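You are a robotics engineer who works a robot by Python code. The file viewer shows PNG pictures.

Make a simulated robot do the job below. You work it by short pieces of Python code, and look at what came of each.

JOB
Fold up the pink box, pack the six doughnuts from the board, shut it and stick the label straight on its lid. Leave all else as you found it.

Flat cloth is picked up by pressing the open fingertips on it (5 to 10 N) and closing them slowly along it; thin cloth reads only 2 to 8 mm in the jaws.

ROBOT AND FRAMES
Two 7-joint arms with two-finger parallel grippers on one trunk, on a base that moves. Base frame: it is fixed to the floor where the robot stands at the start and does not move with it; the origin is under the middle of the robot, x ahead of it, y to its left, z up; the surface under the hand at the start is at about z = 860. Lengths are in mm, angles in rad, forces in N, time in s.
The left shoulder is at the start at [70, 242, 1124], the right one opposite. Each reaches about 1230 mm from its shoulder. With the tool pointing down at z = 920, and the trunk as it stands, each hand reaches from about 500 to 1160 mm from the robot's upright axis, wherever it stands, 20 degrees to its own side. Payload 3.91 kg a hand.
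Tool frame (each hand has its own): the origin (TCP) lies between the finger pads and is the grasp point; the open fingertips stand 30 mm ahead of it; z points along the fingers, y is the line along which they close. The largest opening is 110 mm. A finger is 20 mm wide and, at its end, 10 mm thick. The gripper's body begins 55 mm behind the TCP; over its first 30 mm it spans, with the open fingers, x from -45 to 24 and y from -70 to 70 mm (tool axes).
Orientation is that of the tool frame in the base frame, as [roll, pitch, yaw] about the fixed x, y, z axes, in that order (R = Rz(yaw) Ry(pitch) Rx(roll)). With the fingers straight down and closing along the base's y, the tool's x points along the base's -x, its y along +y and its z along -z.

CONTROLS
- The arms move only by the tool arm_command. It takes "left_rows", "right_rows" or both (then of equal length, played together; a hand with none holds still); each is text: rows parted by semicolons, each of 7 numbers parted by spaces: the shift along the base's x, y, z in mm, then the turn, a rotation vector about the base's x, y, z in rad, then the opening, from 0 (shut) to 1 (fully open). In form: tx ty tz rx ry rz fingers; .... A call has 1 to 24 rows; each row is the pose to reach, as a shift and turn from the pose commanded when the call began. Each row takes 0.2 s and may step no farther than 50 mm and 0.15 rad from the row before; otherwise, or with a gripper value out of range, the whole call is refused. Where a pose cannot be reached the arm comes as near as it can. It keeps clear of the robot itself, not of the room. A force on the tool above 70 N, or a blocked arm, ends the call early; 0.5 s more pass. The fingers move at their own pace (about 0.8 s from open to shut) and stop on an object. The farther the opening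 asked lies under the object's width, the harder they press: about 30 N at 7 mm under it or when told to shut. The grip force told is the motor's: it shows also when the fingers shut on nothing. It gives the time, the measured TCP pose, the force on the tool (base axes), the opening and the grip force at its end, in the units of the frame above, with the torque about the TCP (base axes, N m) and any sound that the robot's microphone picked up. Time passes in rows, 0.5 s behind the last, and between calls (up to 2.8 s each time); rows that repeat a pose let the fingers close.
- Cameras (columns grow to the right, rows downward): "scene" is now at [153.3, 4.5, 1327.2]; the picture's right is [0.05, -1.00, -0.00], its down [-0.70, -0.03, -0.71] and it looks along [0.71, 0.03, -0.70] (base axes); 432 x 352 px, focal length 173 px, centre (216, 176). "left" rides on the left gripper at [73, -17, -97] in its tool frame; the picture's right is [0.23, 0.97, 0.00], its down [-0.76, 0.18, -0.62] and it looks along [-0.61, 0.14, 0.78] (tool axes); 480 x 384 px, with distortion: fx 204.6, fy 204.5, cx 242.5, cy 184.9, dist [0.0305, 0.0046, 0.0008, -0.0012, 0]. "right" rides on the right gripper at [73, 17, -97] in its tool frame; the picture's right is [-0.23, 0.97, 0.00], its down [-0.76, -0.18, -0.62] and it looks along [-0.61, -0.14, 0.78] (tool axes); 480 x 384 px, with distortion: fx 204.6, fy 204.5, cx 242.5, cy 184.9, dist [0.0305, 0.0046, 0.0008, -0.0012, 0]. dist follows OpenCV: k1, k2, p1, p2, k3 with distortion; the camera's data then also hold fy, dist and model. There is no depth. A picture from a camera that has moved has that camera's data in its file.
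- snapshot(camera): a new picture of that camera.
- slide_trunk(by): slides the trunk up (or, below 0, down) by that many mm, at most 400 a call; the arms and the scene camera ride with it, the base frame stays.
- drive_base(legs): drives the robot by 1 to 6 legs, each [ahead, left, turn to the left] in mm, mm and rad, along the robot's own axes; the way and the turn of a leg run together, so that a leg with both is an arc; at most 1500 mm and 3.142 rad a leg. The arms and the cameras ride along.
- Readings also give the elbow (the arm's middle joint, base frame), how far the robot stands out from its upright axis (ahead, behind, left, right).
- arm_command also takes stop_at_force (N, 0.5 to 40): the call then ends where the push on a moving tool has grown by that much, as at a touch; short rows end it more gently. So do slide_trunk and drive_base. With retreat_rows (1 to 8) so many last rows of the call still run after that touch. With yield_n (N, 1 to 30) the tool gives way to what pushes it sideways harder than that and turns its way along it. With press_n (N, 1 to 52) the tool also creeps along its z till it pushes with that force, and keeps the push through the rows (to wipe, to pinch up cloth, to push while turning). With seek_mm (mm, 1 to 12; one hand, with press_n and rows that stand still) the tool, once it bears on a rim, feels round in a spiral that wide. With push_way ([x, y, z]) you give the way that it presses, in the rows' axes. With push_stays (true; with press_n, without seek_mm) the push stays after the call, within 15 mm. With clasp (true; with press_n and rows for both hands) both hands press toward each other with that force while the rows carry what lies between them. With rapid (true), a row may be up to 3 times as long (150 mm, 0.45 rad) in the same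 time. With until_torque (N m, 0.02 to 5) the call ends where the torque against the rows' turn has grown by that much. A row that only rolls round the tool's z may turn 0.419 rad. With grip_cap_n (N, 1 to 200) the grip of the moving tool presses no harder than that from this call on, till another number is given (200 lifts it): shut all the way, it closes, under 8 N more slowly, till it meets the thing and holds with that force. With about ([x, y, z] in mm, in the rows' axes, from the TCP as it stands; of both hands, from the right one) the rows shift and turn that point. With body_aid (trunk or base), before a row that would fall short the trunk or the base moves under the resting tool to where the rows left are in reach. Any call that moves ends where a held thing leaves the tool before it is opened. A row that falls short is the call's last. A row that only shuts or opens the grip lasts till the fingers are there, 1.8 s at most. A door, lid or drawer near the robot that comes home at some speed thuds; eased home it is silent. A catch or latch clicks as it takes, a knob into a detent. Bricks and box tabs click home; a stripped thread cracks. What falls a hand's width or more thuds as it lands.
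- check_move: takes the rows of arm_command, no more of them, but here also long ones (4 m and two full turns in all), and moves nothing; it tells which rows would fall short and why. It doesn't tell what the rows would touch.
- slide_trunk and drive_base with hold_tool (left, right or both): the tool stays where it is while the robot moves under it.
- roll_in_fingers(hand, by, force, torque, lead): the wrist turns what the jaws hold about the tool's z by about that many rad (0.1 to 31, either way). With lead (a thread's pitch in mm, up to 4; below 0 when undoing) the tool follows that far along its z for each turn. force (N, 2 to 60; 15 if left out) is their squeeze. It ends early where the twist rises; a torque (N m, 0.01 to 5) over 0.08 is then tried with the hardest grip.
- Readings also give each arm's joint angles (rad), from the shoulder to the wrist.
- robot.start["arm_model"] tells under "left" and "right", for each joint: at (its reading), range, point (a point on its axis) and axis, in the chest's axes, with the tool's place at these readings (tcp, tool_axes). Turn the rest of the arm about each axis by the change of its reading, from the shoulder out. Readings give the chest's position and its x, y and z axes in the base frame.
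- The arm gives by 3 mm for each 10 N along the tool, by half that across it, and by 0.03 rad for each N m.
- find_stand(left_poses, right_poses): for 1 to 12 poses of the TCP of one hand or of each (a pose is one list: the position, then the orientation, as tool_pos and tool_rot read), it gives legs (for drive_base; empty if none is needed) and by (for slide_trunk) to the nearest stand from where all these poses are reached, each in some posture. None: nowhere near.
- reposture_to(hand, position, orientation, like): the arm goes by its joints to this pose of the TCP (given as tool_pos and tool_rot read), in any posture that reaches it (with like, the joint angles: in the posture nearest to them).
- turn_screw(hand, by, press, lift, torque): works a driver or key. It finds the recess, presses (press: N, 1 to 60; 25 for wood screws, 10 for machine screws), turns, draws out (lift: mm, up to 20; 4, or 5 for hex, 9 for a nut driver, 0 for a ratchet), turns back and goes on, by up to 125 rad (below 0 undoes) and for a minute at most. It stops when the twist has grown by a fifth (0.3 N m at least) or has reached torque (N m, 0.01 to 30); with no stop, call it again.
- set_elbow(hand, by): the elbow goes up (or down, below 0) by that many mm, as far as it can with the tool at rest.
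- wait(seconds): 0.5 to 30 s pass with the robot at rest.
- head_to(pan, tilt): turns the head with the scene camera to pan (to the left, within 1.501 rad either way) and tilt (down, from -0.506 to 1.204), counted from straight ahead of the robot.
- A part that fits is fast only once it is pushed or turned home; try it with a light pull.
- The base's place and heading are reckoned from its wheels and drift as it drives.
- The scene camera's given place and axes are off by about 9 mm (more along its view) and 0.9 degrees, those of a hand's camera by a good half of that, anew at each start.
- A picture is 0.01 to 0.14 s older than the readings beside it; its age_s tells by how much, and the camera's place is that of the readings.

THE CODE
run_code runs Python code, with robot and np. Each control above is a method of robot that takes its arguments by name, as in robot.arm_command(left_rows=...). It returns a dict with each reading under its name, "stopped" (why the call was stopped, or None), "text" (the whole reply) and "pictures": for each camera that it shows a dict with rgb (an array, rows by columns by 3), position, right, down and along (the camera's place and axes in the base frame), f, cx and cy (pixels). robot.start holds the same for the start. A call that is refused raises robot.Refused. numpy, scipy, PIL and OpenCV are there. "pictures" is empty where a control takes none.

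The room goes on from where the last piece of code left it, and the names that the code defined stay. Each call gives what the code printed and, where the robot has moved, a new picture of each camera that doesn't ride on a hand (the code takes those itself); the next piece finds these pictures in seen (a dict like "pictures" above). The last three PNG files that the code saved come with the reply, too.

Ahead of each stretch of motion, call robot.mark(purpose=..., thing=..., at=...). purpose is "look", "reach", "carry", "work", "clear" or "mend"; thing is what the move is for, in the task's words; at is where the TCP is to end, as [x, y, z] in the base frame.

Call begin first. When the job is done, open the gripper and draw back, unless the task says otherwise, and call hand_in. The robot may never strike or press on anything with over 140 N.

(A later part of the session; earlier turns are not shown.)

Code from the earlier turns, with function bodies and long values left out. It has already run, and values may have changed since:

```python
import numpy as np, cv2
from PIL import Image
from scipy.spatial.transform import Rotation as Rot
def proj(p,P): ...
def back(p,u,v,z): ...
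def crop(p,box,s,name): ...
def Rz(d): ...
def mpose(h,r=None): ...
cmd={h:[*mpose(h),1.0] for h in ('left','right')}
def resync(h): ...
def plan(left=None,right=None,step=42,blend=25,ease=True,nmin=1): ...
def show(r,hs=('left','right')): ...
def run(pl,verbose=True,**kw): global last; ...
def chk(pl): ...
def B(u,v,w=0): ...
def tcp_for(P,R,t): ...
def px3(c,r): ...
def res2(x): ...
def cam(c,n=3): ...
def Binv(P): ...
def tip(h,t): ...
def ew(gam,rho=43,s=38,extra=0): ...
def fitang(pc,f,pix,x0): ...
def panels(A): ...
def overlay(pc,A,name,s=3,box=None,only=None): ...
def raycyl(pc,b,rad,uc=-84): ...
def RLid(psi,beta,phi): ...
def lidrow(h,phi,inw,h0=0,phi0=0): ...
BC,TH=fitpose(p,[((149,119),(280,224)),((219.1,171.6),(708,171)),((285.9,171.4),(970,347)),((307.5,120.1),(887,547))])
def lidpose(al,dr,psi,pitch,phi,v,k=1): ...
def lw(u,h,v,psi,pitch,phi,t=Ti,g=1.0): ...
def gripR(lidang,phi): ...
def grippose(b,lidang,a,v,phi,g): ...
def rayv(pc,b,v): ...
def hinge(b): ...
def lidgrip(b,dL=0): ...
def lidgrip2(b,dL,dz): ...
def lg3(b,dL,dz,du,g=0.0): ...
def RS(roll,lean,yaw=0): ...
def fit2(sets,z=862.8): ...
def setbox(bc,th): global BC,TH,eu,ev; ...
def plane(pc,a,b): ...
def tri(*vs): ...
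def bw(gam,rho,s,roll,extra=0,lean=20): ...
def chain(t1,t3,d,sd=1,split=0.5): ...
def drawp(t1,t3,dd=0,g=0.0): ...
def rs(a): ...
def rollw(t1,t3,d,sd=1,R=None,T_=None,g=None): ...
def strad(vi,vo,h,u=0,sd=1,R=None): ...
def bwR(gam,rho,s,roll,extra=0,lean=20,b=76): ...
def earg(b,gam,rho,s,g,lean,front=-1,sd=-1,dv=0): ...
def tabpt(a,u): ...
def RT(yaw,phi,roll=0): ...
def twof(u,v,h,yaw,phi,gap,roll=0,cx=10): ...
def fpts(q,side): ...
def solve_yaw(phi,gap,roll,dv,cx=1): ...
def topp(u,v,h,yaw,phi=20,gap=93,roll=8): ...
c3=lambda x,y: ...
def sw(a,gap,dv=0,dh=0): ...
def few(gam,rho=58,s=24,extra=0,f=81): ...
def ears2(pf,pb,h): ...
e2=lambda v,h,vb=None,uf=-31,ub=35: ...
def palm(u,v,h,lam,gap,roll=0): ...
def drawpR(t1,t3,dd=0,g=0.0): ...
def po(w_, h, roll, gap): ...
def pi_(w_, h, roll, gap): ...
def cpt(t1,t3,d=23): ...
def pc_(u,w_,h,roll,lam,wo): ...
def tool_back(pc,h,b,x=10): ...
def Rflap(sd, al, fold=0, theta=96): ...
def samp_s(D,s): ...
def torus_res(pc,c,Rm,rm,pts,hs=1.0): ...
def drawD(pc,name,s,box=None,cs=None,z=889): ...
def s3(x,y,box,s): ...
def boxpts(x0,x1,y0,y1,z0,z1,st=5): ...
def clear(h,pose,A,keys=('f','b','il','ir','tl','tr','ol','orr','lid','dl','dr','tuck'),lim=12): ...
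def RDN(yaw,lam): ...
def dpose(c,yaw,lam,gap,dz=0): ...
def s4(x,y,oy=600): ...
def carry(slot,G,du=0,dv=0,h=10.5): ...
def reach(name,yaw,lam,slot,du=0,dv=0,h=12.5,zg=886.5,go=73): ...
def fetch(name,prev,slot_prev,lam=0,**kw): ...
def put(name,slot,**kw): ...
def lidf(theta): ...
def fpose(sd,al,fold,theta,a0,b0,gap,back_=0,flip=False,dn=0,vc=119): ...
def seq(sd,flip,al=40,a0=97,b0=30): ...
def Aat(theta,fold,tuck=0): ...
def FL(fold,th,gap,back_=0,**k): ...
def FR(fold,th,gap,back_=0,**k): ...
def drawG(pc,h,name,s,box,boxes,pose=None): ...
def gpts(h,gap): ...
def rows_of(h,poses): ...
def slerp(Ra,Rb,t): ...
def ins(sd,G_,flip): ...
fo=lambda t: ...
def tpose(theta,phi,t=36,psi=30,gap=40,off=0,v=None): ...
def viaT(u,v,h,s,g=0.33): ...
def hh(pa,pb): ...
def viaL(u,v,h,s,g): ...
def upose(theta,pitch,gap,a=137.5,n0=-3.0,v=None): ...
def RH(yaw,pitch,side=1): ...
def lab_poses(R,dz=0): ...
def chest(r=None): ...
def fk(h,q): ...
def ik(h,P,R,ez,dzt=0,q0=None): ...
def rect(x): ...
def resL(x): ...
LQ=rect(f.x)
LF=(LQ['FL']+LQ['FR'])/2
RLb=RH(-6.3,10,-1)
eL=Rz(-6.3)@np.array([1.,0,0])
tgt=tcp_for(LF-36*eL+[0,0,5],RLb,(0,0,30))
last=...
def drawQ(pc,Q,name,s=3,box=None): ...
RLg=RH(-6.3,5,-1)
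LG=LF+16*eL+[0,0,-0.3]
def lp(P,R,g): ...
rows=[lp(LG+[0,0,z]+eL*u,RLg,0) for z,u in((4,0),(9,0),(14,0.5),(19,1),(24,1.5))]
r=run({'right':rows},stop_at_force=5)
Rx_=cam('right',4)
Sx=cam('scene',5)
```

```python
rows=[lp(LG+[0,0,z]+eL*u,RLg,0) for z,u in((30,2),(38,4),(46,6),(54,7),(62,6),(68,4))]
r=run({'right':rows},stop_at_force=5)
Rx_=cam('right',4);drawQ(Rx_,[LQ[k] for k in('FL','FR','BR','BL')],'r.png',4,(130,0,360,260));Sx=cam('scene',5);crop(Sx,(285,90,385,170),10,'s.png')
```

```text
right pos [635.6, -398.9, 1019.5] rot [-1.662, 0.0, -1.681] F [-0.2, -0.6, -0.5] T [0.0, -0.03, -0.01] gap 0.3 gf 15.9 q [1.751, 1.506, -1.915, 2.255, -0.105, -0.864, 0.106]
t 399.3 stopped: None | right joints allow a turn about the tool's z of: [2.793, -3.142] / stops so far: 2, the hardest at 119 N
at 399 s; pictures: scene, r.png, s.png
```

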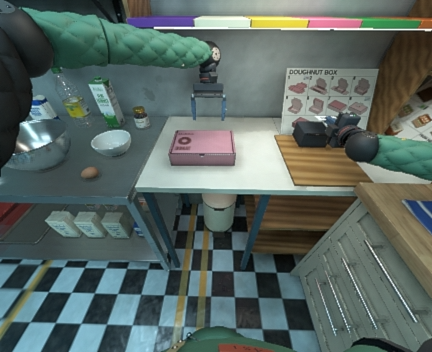

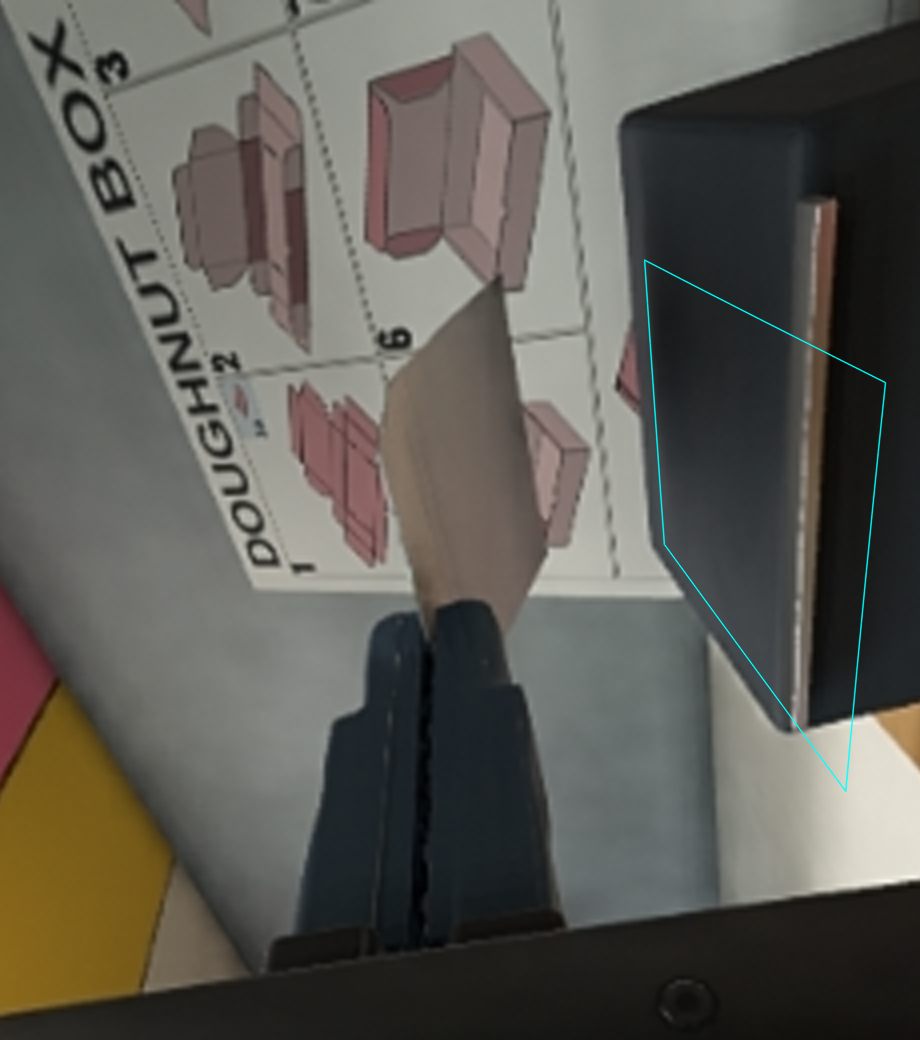

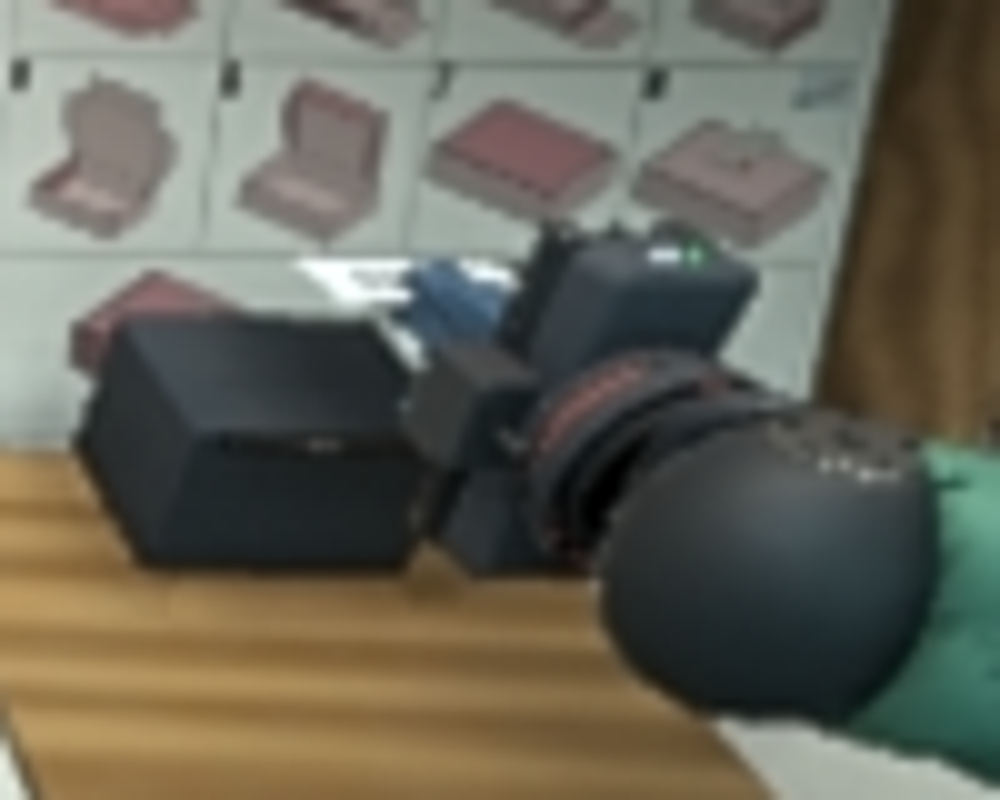

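```python
P_,R_=mpose('right')
for b,x in(((500,275),38),((547,550),-38),((385,385),38),((382,450),38)):
    t=tool_back(Rx_,'right',s3(*b,(130,0),4),x);w=R_@(t-[0,0,30]);print(t,'ahead',(w@eL).round(1),'down',(-w[2]).round(1))
Lx=cam('left',6)
def edge_pts(pc,Pa,Pb,n=25,w=5,sign=0):
    # strongest gradient across the projected line Pa-Pb
    g=pc['rgb'].astype(np.float32);out=[]
    for t in np.linspace(0,1,n):
        P=Pa+(Pb-Pa)*t;uv=proj(pc,P)[0];d=proj(pc,P+(Pb-Pa)*0.01)[0]-uv;d/=np.linalg.norm(d);nn=np.array([-d[1],d[0]])
        s=np.arange(-w,w+.01,.25);xy=(uv+s[:,None]*nn).astype(np.float32)
        if xy.min()<1 or xy[:,0].max()>478: continue
        v=cv2.remap(g,xy[None,:,0],xy[None,:,1],cv2.INTER_CUBIC)[0];c=v[:,0]-v[:,1] if sign==2 else v.sum(1)
        gr=np.gradient(c);gr=np.abs(gr) if sign in(0,2) else sign*gr;k=gr.argmax();lo,hi=max(k-4,0),min(k+5,len(s));ww=np.maximum(gr[lo:hi]-0.3*gr[k],0)
        out.append(uv+nn*(s[lo:hi]@ww/ww.sum()))
    return np.array(out)
def line_box(pc,Pa,Pb,zf,**k):
    pts=edge_pts(pc,B(*Pa),B(*Pb),**k);Q=[]
    for uv in pts:
        q=Binv(back(pc,*uv,BC[2]+zf(0)))
        for _ in range(3): q=Binv(back(pc,*uv,BC[2]+zf(q[0])))
        Q.append(q)
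    Q=np.array(Q);ax=0 if abs(Pb[0]-Pa[0])>abs(Pb[1]-Pa[1]) else 1
    c=np.polyfit(Q[:,ax],Q[:,1-ax],1);res=Q[:,1-ax]-np.polyval(c,Q[:,ax]);m=np.abs(res)<max(0.6,2*np.median(np.abs(res)));c=np.polyfit(Q[m,ax],Q[m,1-ax],1)
    return round(c[1],1),round(np.degrees(np.arctan(c[0]))*(1 if ax==0 else -1),2),round(res[m].std(),2),int(m.sum())
for nm,a,b,z in(('left wall outer',(-75,132,64),(70,132,64),64),('right wall outer',(-60,-126,64),(40,-126,64),64),('hinge',(91,-85,65),(91,55,65),65),('front wall',(-89,20,63),(-89,120,63),63)):
    print(nm,line_box(Lx,a,b,lambda u:z,sign=2,w=5))
overlay(Lx,Aat(0,90,90),'l.png',3,only=('f','lid','tl','tr'))
```

```text
[ 38.   22.9 161.2] ahead 128.6 down 34.8
[-38.   22.7 143.1] ahead 110.6 down 32.9
[38.  -5.4 79.2] ahead 49.5 down -0.9
[38.  -3.4 39.6] ahead 9.9 down -2.5
left wall outer (np.float64(131.0), np.float64(0.43), np.float64(0.21), 25)
right wall outer (np.float64(-125.2), np.float64(0.38), np.float64(0.13), 22)
hinge (np.float64(88.5), np.float64(0.57), np.float64(0.2), 25)
front wall (np.float64(-85.7), np.float64(0.32), np.float64(0.12), 18)
at 399 s; pictures: l.png
```

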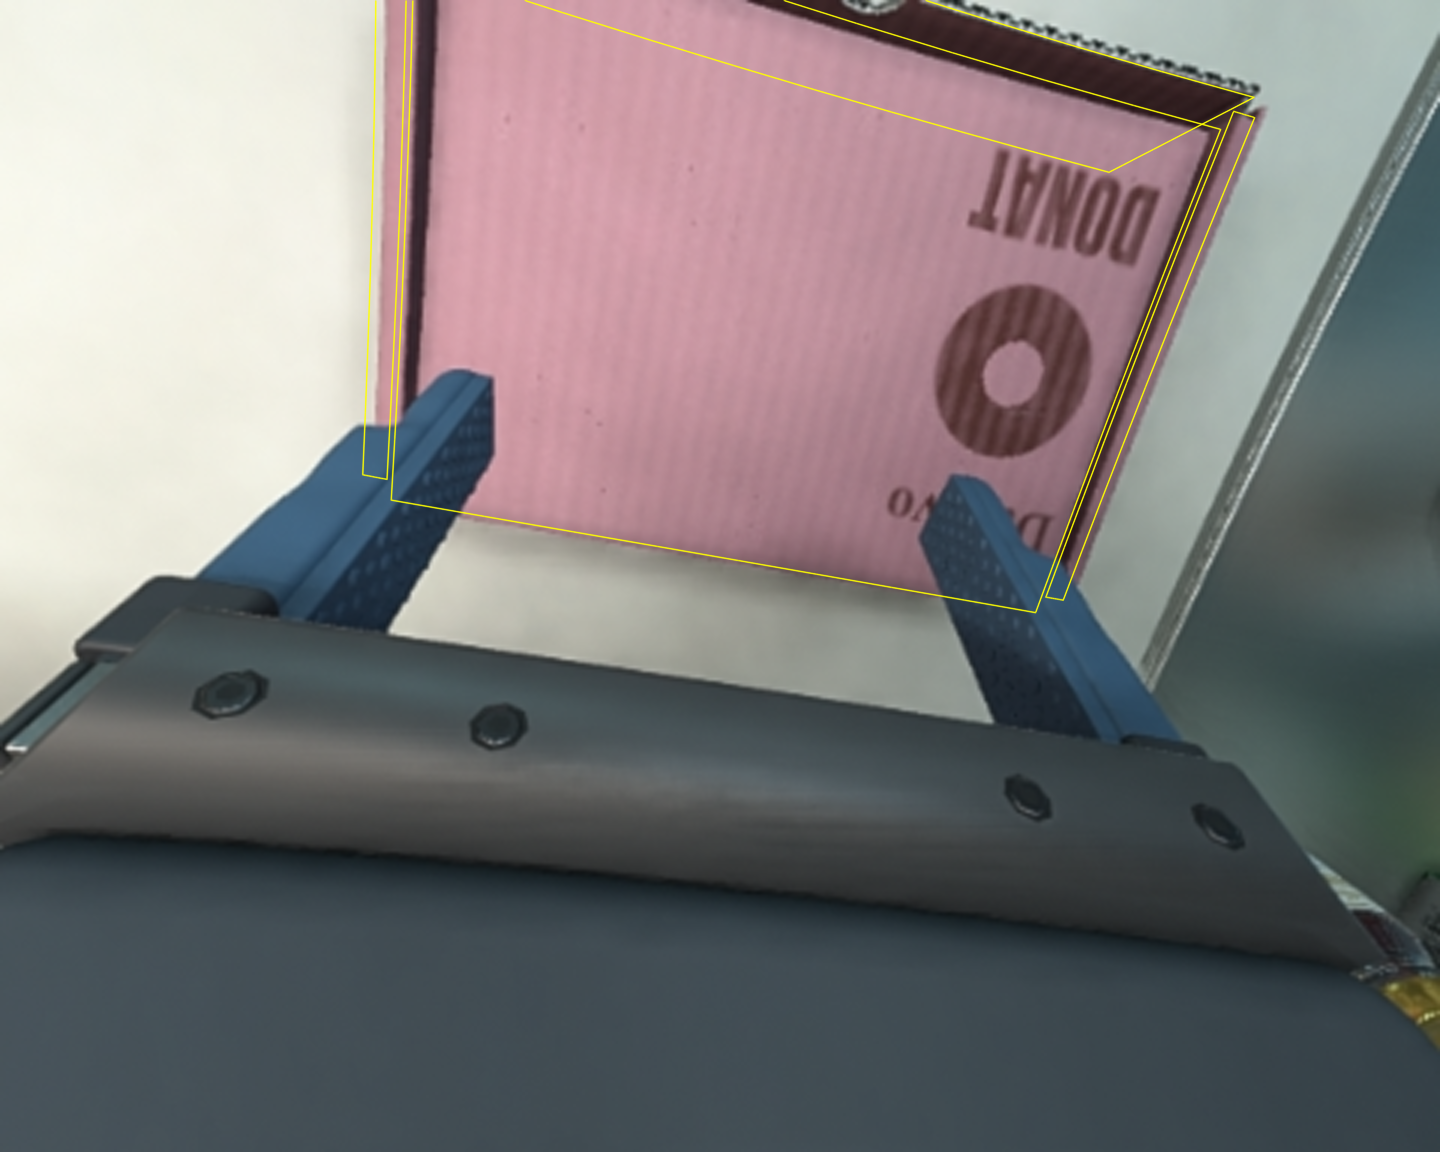

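```python
setbox(B(0.5,2.9,0),TH+0.43)
RLc=RH(TH,7,-1);p0,R0_,_=cmd['right']
hov=lp(B(-36,-19,112),RLc,0)
pl=plan(right=[(p0+[-5,60,-3],R0_,0),lp(B(-38,-200,135),RLc,0),lp(B(-37,-70,120),RLc,0),hov],step=38,blend=25)
print([hh(cmd['left'],ps) for ps in pl['right'][-4:]])
ck=chk(pl)
if 'every row' in ck['text']:
    robot.mark(purpose='carry',thing="label",at=[float(x) for x in hov[0]])
    r=run(pl);print(r['right_elbow'])
    Lx=cam('left',6);Rx_=cam('right',4);Sx=cam('scene')
    TQ=[B(-51,19,62),B(-51,-57,62),B(63,-57,64),B(63,19,64)]
    drawQ(Lx,TQ,'l.png',3);drawQ(Rx_,TQ,'r.png',3);crop(Sx,(150,85,290,205),7,'s.png')
```

```text
[np.float64(71.0), np.float64(71.0), np.float64(77.0), np.float64(82.0)]
14 rows: every row is in reach
right pos [623.9, 69.1, 979.0] rot [-1.691, -0.005, -1.659] F [-0.3, -0.4, -1.0] T [0.0, 0.05, -0.02] gap 0.3 gf 15.5 q [1.62, 0.545, -1.864, 2.255, 0.024, -1.778, 0.258]
t 402.8 stopped: None | right joints allow a turn about the tool's z of: [4.189, -4.014] / stops so far: 2, the hardest at 119 N
[460.7, -395.6, 1130.2]
at 403 s; pictures: scene, l.png, r.png, s.png
```

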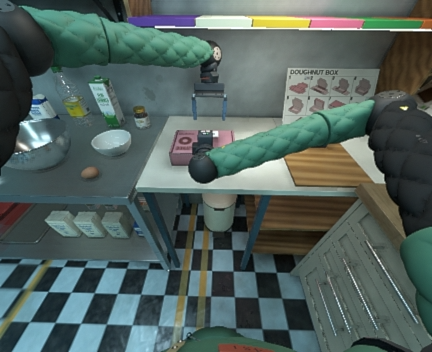

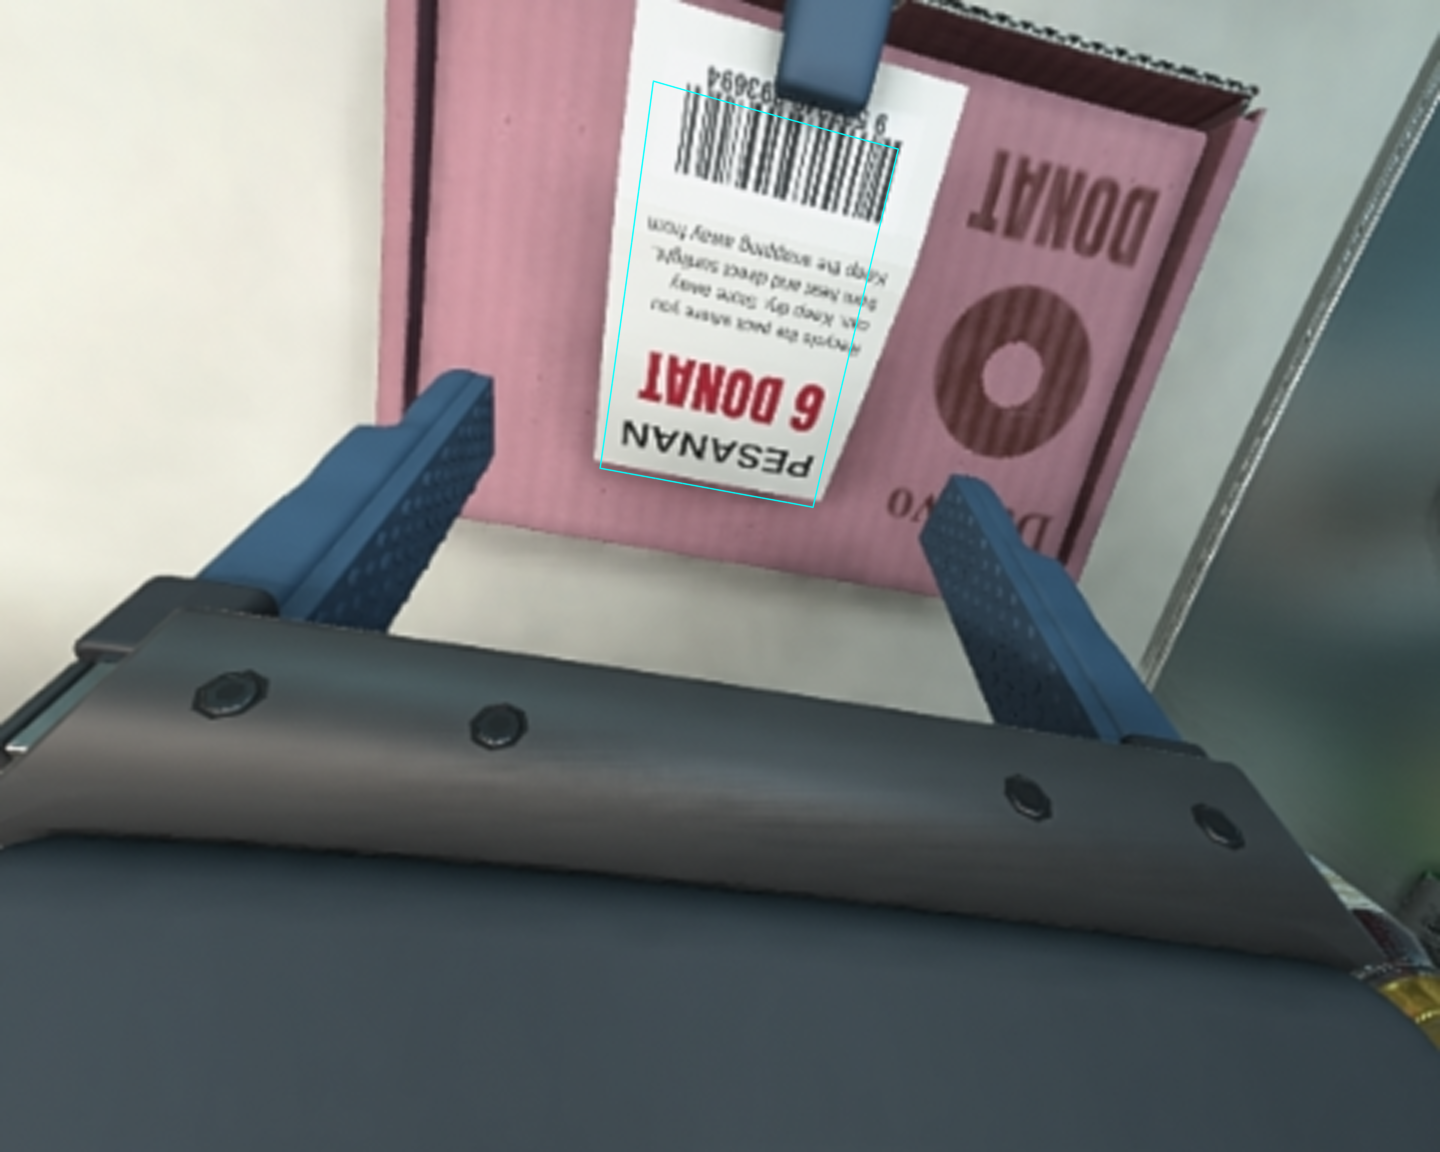

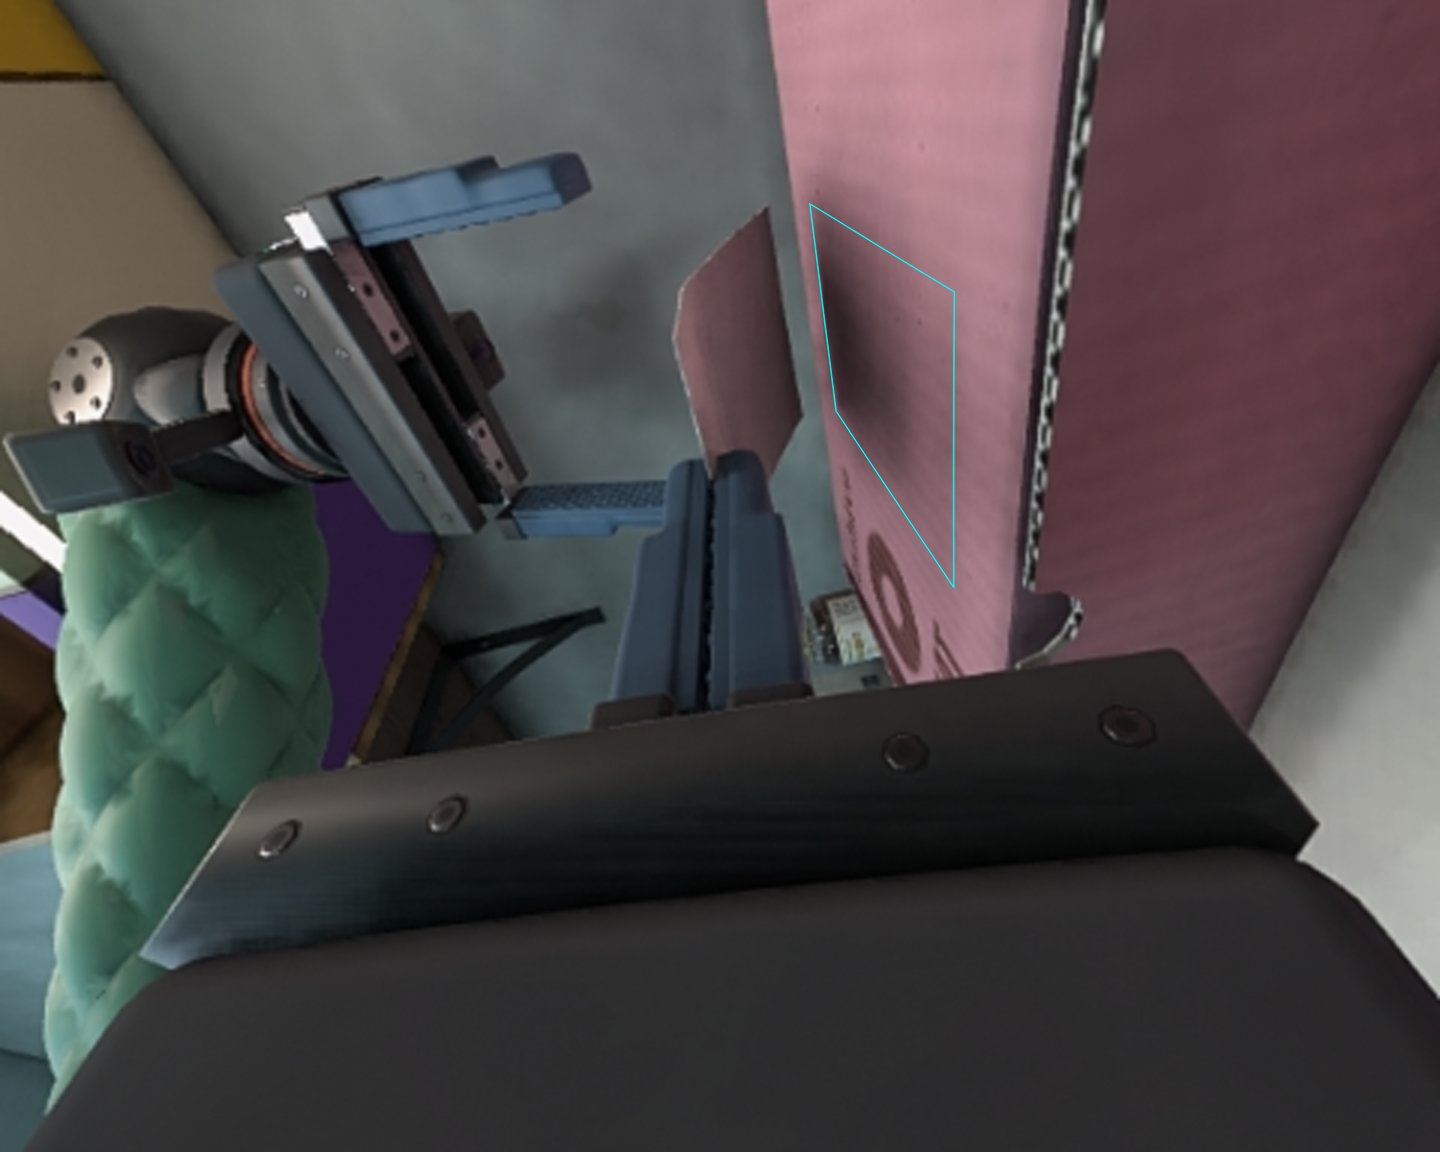

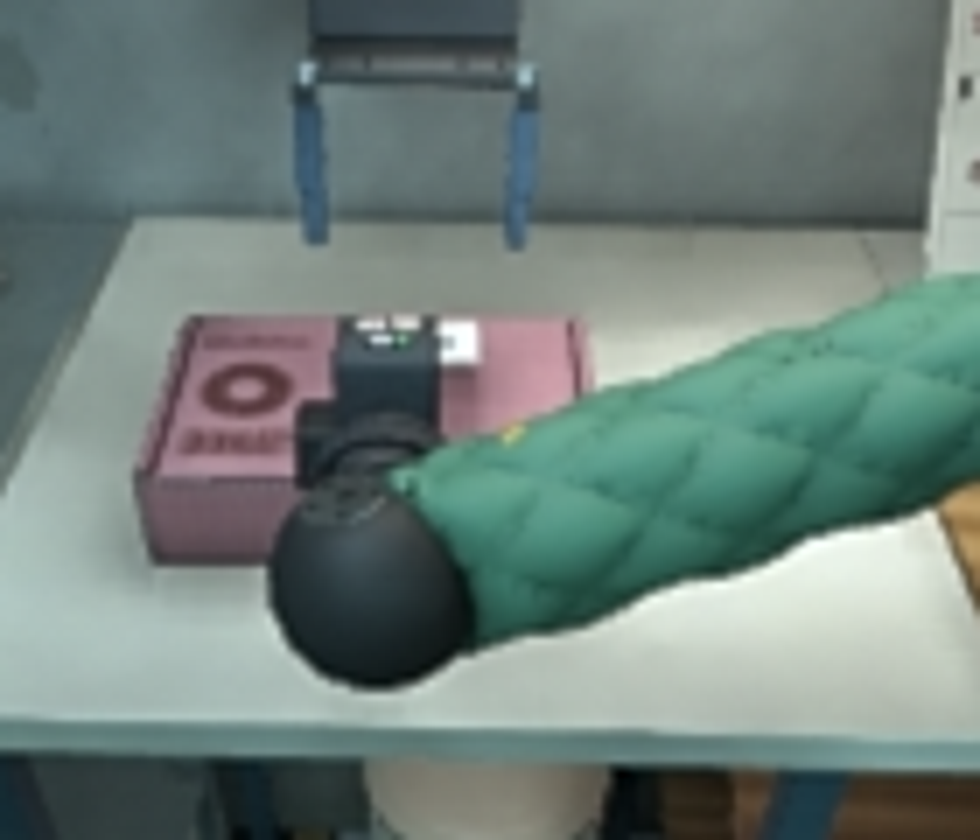

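```python
cBR=Binv(tri((Lx,(595,459)),(Rx_,(769,207))));cBL=Binv(tri((Lx,(822,500)),(Rx_,(802,416))));print(cBR.round(1),cBL.round(1),np.linalg.norm(cBR-cBL))
tp=Binv(tip('right',(0,0,30)));print('tips',tp)
hh_=tp[2]+1.5
fl=Binv(back(Lx,*px3(968,87),BC[2]+hh_));fr=Binv(back(Lx,*px3(637,0),BC[2]+hh_));print(fl.round(1),fr.round(1))
hb=(cBR[2]+cBL[2])/2
bl=Binv(back(Lx,*px3(822,500),BC[2]+hb));br=Binv(back(Lx,*px3(595,459),BC[2]+hb));print(bl.round(1),br.round(1),'far edge yaw',-np.degrees(np.arctan2(bl[0]-br[0],bl[1]-br[1])),'axis yaw',np.degrees(np.arctan2((bl[1]+br[1]-fl[1]-fr[1])/2,(bl[0]+br[0]-fl[0]-fr[0])/2)))
print('far edge',line_box(Lx,(bl[0],bl[1]-3,hb),(br[0],br[1]+3,hb),lambda u:hb,sign=2,w=3))
print('left side near',line_box(Lx,(fl[0]+3,fl[1],hh_),(fl[0]+30,fl[1],hh_),lambda u:hh_-0.12*(u-fl[0]),sign=2,w=4,n=12),'right side near',line_box(Lx,(fr[0]+6,fr[1],hh_),(fr[0]+33,fr[1],hh_),lambda u:hh_-0.12*(u-fl[0]),sign=2,w=4,n=12))
print('lid front left corner',Binv(tri((Lx,(1206,133)),(Sx,s3(172,472,(150,85),7)))), 'O of logo',Binv(tri((Lx,(1013,373)),(Rx_,(895,600)))))
```

```text
[ 58.4 -58.8  77.9] [58.2 16.4 78.8] 75.23063180245072
tips [-36.32 -16.19 112.6 ]
[-47.1  17.7 114.1] [-45.2 -57.8 114.1]
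[57.7 17.8 78.4] [ 58.  -57.5  78.4] far edge yaw 0.23403201581712213 axis yaw 0.10605496612873248
far edge (np.float64(58.5), np.float64(0.13), np.float64(0.24), 25)
left side near (np.float64(17.9), np.float64(0.16), np.float64(0.19), 12) right side near (np.float64(-58.2), np.float64(-0.43), np.float64(0.12), 12)
lid front left corner [-74.47 110.8   62.84] O of logo [ 5.3  76.78 62.31]
at 403 s; pictures: none, as the robot has not moved
```

```python
vL=-19.0
rowsR=[lp(B(u,vL-1.5,h),RH(TH-0.1,p,-1),0) for u,h,p in((-35,107,7),(-33.5,101,7),(-33.5,95,7.5),(-34.3,89,8.5),(-35.2,83,10),(-35.8,78,11),(-36,75,12),(-36,74.5,12))]
print(clear('right',rowsR[-1],Aat(-0.5,90,90),keys=('f','lid'),lim=25))
RP_=RS(0,-8);pL0=(tcp_for(B(46,-20,80),RP_,(0,0,30)),RP_,38/110)
plL=plan(left=[pL0],nmin=8,blend=0)['left'];print(len(plL),hh(plL[-1],rowsR[-1]))
robot.mark(purpose='carry',thing="label",at=[float(x) for x in rowsR[-1][0]])
r=run({'right':rowsR,'left':plL},stop_at_force=6)
Lx=cam('left',6);Rx_=cam('right',4)
drawQ(Lx,TQ,'l.png',3);crop(Rx_,(130,20,380,270),4,'r.png')
```

```text
f+/f:5.7 f+/lid:0.8 f-/f:20.6 f-/lid:10.6
8 71.0
right pos [625.1, 65.8, 943.9] rot [-1.78, 0.0, -1.659] F [0.6, -0.1, -0.7] T [-0.01, 0.01, 0.03] gap 0.3 gf 15.6 q [1.595, 0.553, -1.873, 2.244, 0.082, -1.74, 0.281]
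left pos [739.4, 54.7, 972.1] rot [3.138, -0.143, 3.053] F [0.6, -0.4, -0.9] T [0.01, -0.02, 0.03] gap 38.3 gf 0.1 q [1.939, 0.279, -2.011, 1.456, 2.08, -1.382, 0.925]
t 405.4 stopped: None | left joints allow a turn about the tool's z of: [4.014, -2.443] / right joints allow a turn about the tool's z of: [4.189, -4.014] / stops so far: 2, the hardest at 119 N
at 406 s; pictures: scene, l.png, r.png
```

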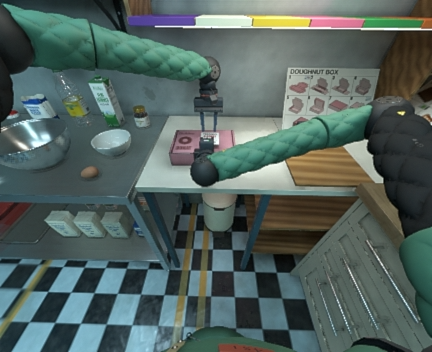

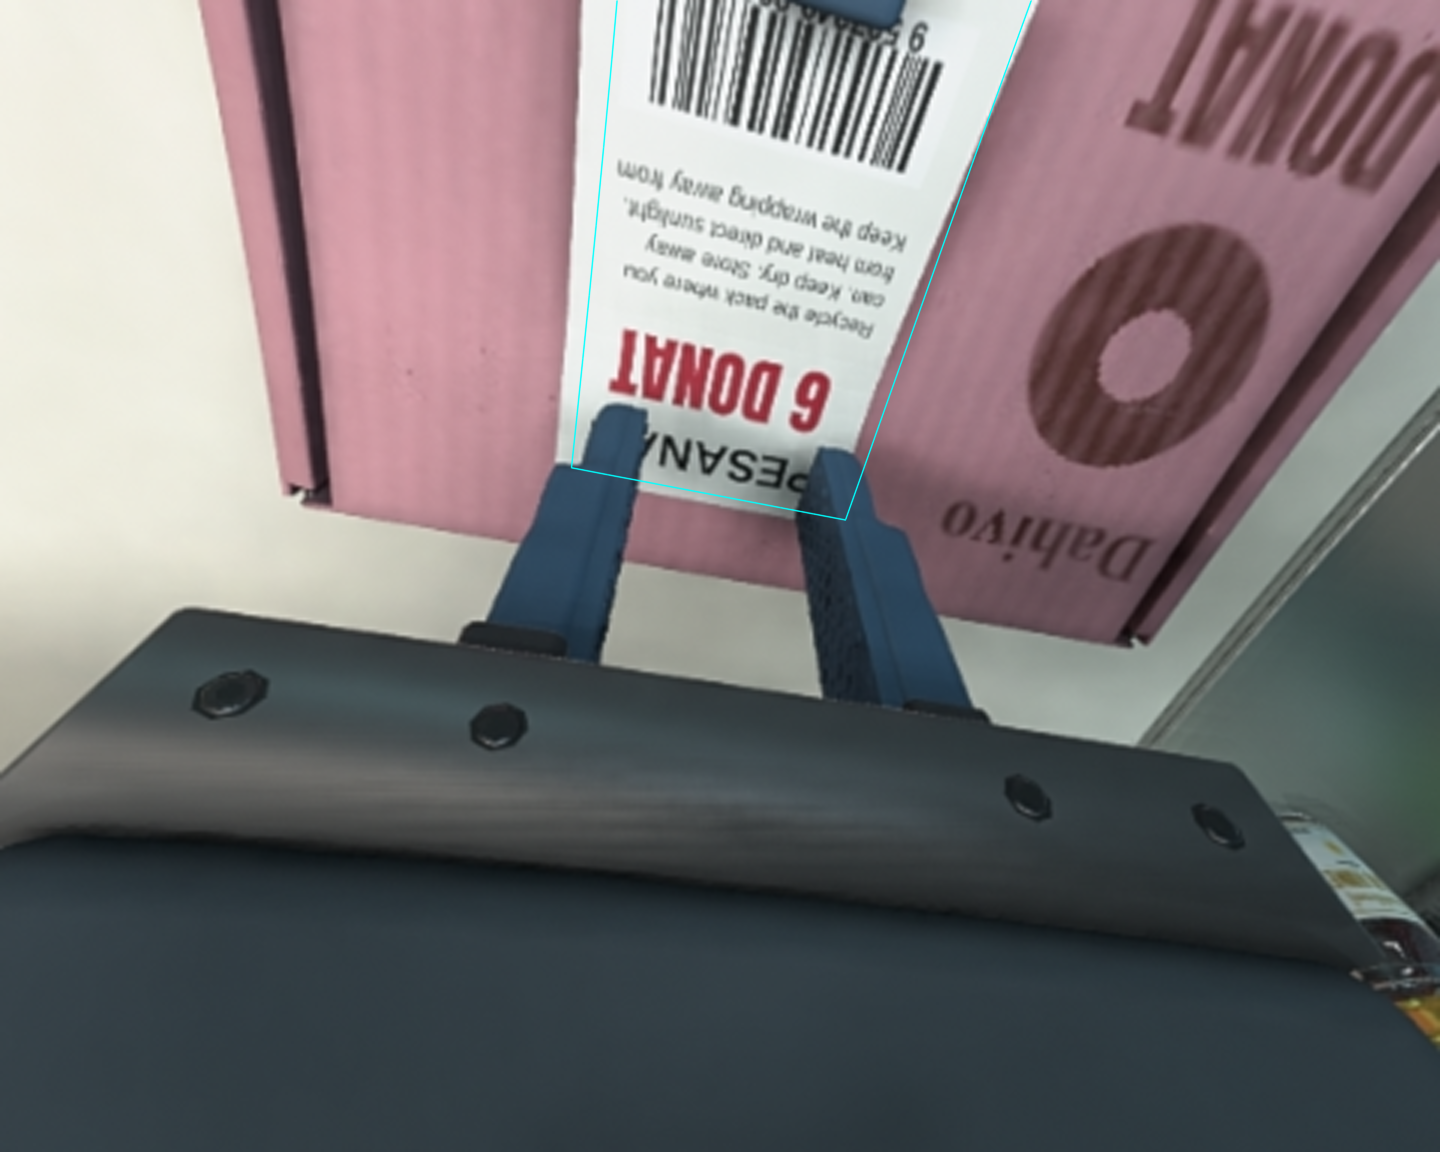

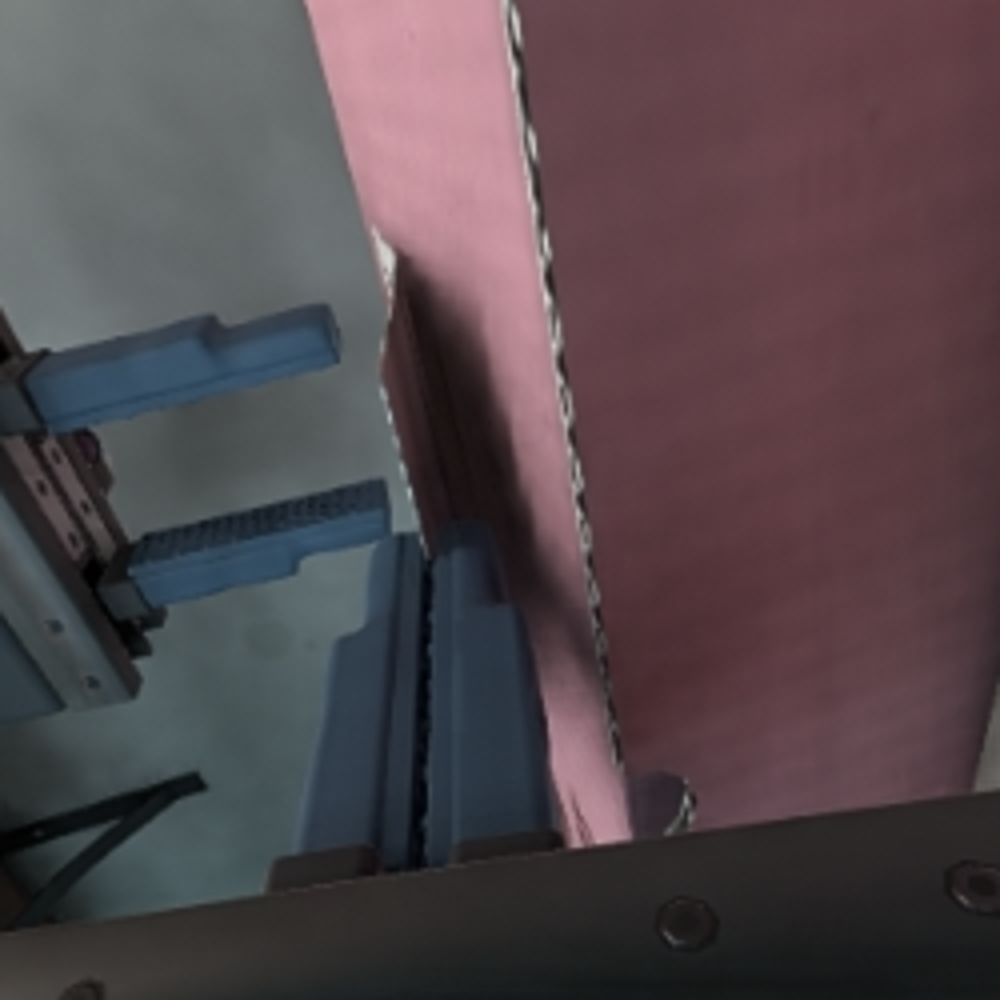

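```python
print('right side',line_box(Lx,(25,-61,65),(55,-61,65),lambda u:65,sign=2,w=4,n=12),'left side',line_box(Lx,(25,15.5,65),(50,15.5,65),lambda u:65,sign=2,w=4,n=12),'far',line_box(Lx,(65,-38,65),(65,-5,65),lambda u:65,sign=2,w=4,n=12))
RP_=RS(0,-3)
def lpress(u,h,v=-22.5,g=38): return (tcp_for(B(u,v,h),RP_,(0,0,30)),RP_,g/110)
rows=[lpress(51,75),lpress(53,70),lpress(53,67),lpress(53,65),lpress(53,63),lpress(53,61.5),lpress(53,60)]
robot.mark(purpose='work',thing="label (press it on)",at=[float(x) for x in rows[-3][0]])
r=run({'left':rows},stop_at_force=5);print(Binv(tip('left',(0,0,30))),r['right_force'])
Lx=cam('left',4);Rx_=cam('right',4)
drawQ(Lx,TQ,'l.png',2);crop(Rx_,(130,20,380,270),4,'r.png')
```

```text
right side (np.float64(-61.1), np.float64(-0.01), np.float64(0.12), 12) left side (np.float64(9.2), np.float64(9.6), np.float64(0.93), 11) far (np.float64(65.4), np.float64(-0.13), np.float64(0.23), 12)
left pos [745.3, 50.8, 956.4] rot [3.138, -0.054, 3.054] F [-0.9, 0.1, 1.9] T [-0.03, 0.0, 0.0] gap 38.5 gf 0.0 q [1.934, 0.281, -2.023, 1.489, 2.0, -1.304, 0.965]
t 408.3 stopped: stopped in row 7 (left hand): the force on the tool changed by as much as was asked; the commanded pose now lies on the row's line, as far along as the tool got | left joints allow a turn about the tool's z of: [4.014, -2.269] / stops so far: 2, the hardest at 119 N / stopped in row 7 (left hand): the force on the tool changed by as much as was asked; the commanded pose now lies on the row's line, as far along as the tool got
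[ 54.82 -23.57  63.64] [-0.1, -0.1, 0.5]
at 408 s; pictures: scene, l.png, r.png
```

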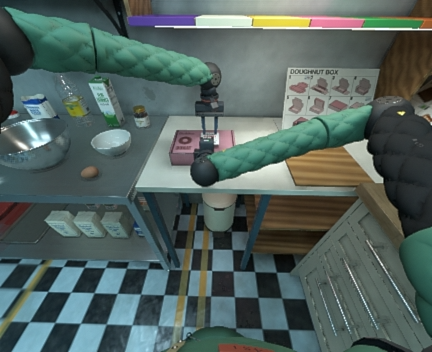

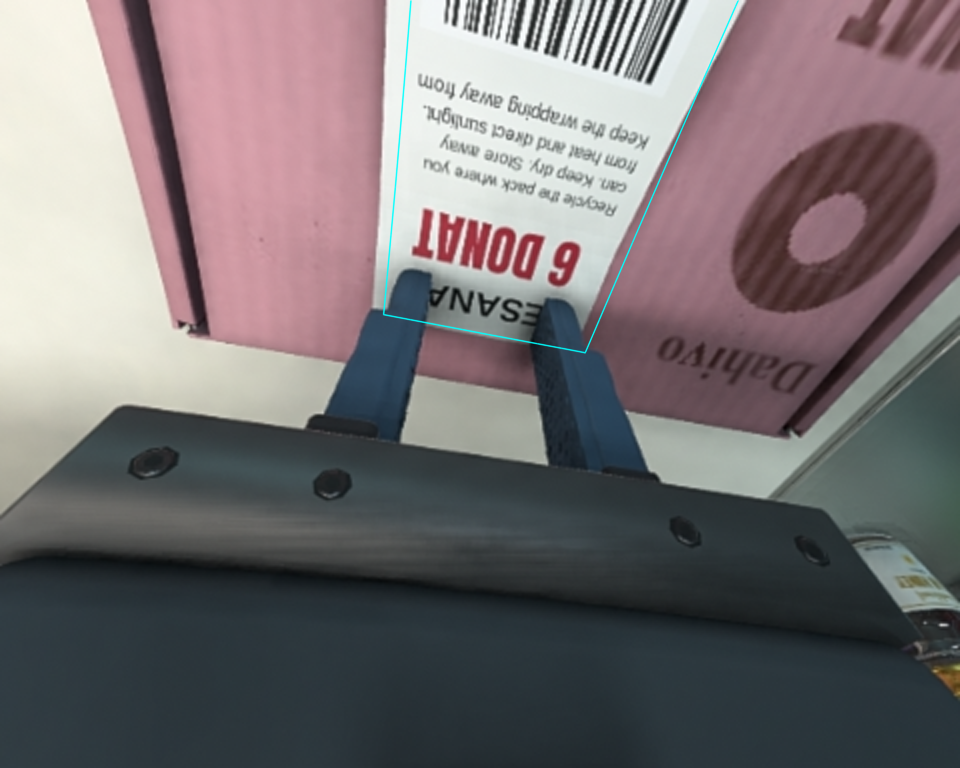

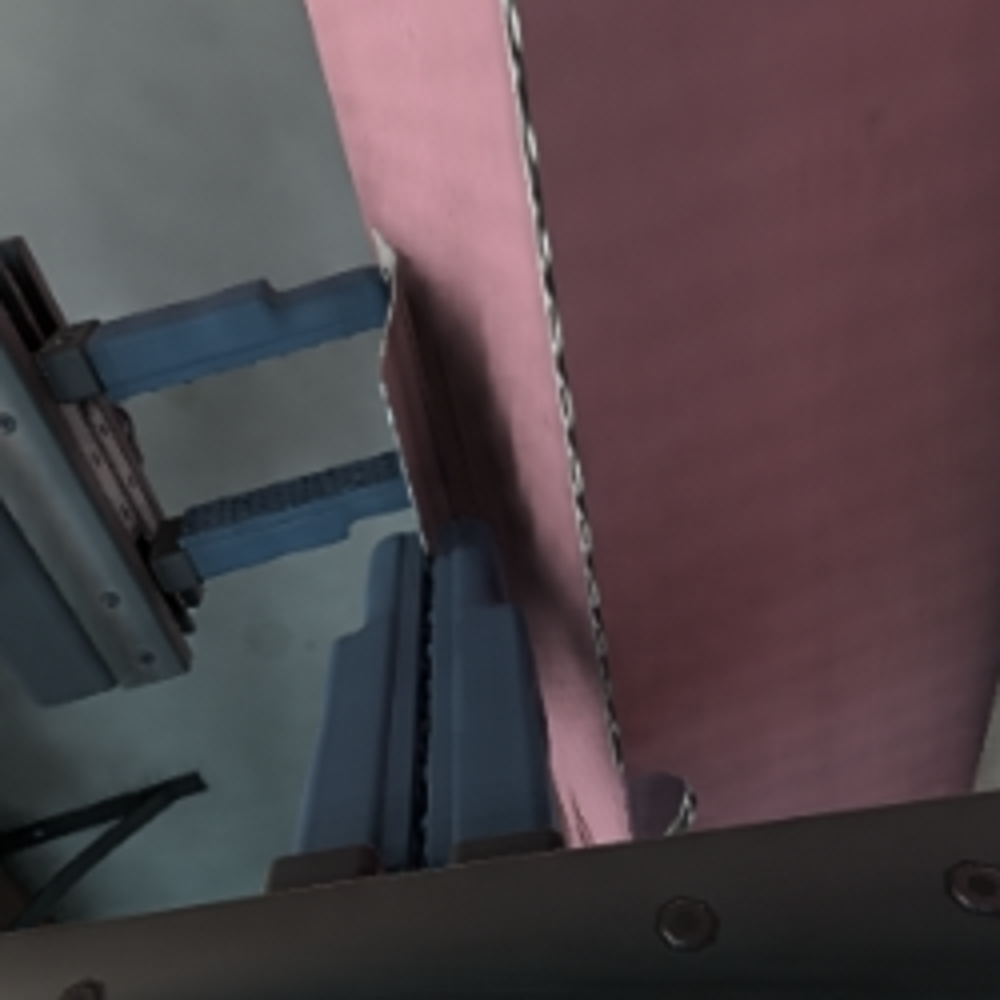

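```python
resync('left')
r=run({'left':[tuple(cmd['left'])]*3},press_n=8,push_way=[0,0,-1],push_stays=True);print(Binv(tip('left',(0,0,30))))
Rr=RH(TH-0.1,12,-1)
rows=[lp(B(-36,-20.5,77.5),Rr,8),lp(B(-44,-20.5,78),Rr,8),lp(B(-56,-20.5,79),Rr,8),lp(B(-70,-20.5,80),Rr,8)]
robot.mark(purpose='clear',thing="label",at=[float(x) for x in rows[-1][0]])
r=run({'right':rows},stop_at_force=6);print(r['left_force'])
Lx=cam('left',4);Rx_=cam('right',4)
drawQ(Lx,TQ,'l.png',2);crop(Rx_,(130,20,380,270),4,'r.png')
```

```text
left pos [744.9, 50.9, 956.3] rot [3.139, -0.05, 3.053] F [-2.4, 4.6, 8.2] T [0.08, 0.0, -0.06] gap 38.5 gf 0.1 q [1.934, 0.283, -2.021, 1.491, 1.997, -1.302, 0.969]
t 409.0 stopped: None | left joints allow a turn about the tool's z of: [4.014, -2.269] / stops so far: 2, the hardest at 119 N
[ 54.53 -23.54  63.54]
right pos [590.4, 68.2, 947.8] rot [-1.78, 0.0, -1.66] F [-0.4, 0.1, -0.6] T [0.02, -0.03, 0.01] gap 8.6 gf 0.1 q [1.595, 0.541, -1.869, 2.306, 0.091, -1.815, 0.29]
t 411.7 stopped: None | right joints allow a turn about the tool's z of: [4.189, -4.014] / stops so far: 2, the hardest at 119 N
[-2.2, 2.0, 8.2]
at 412 s; pictures: scene, l.png, r.png
```

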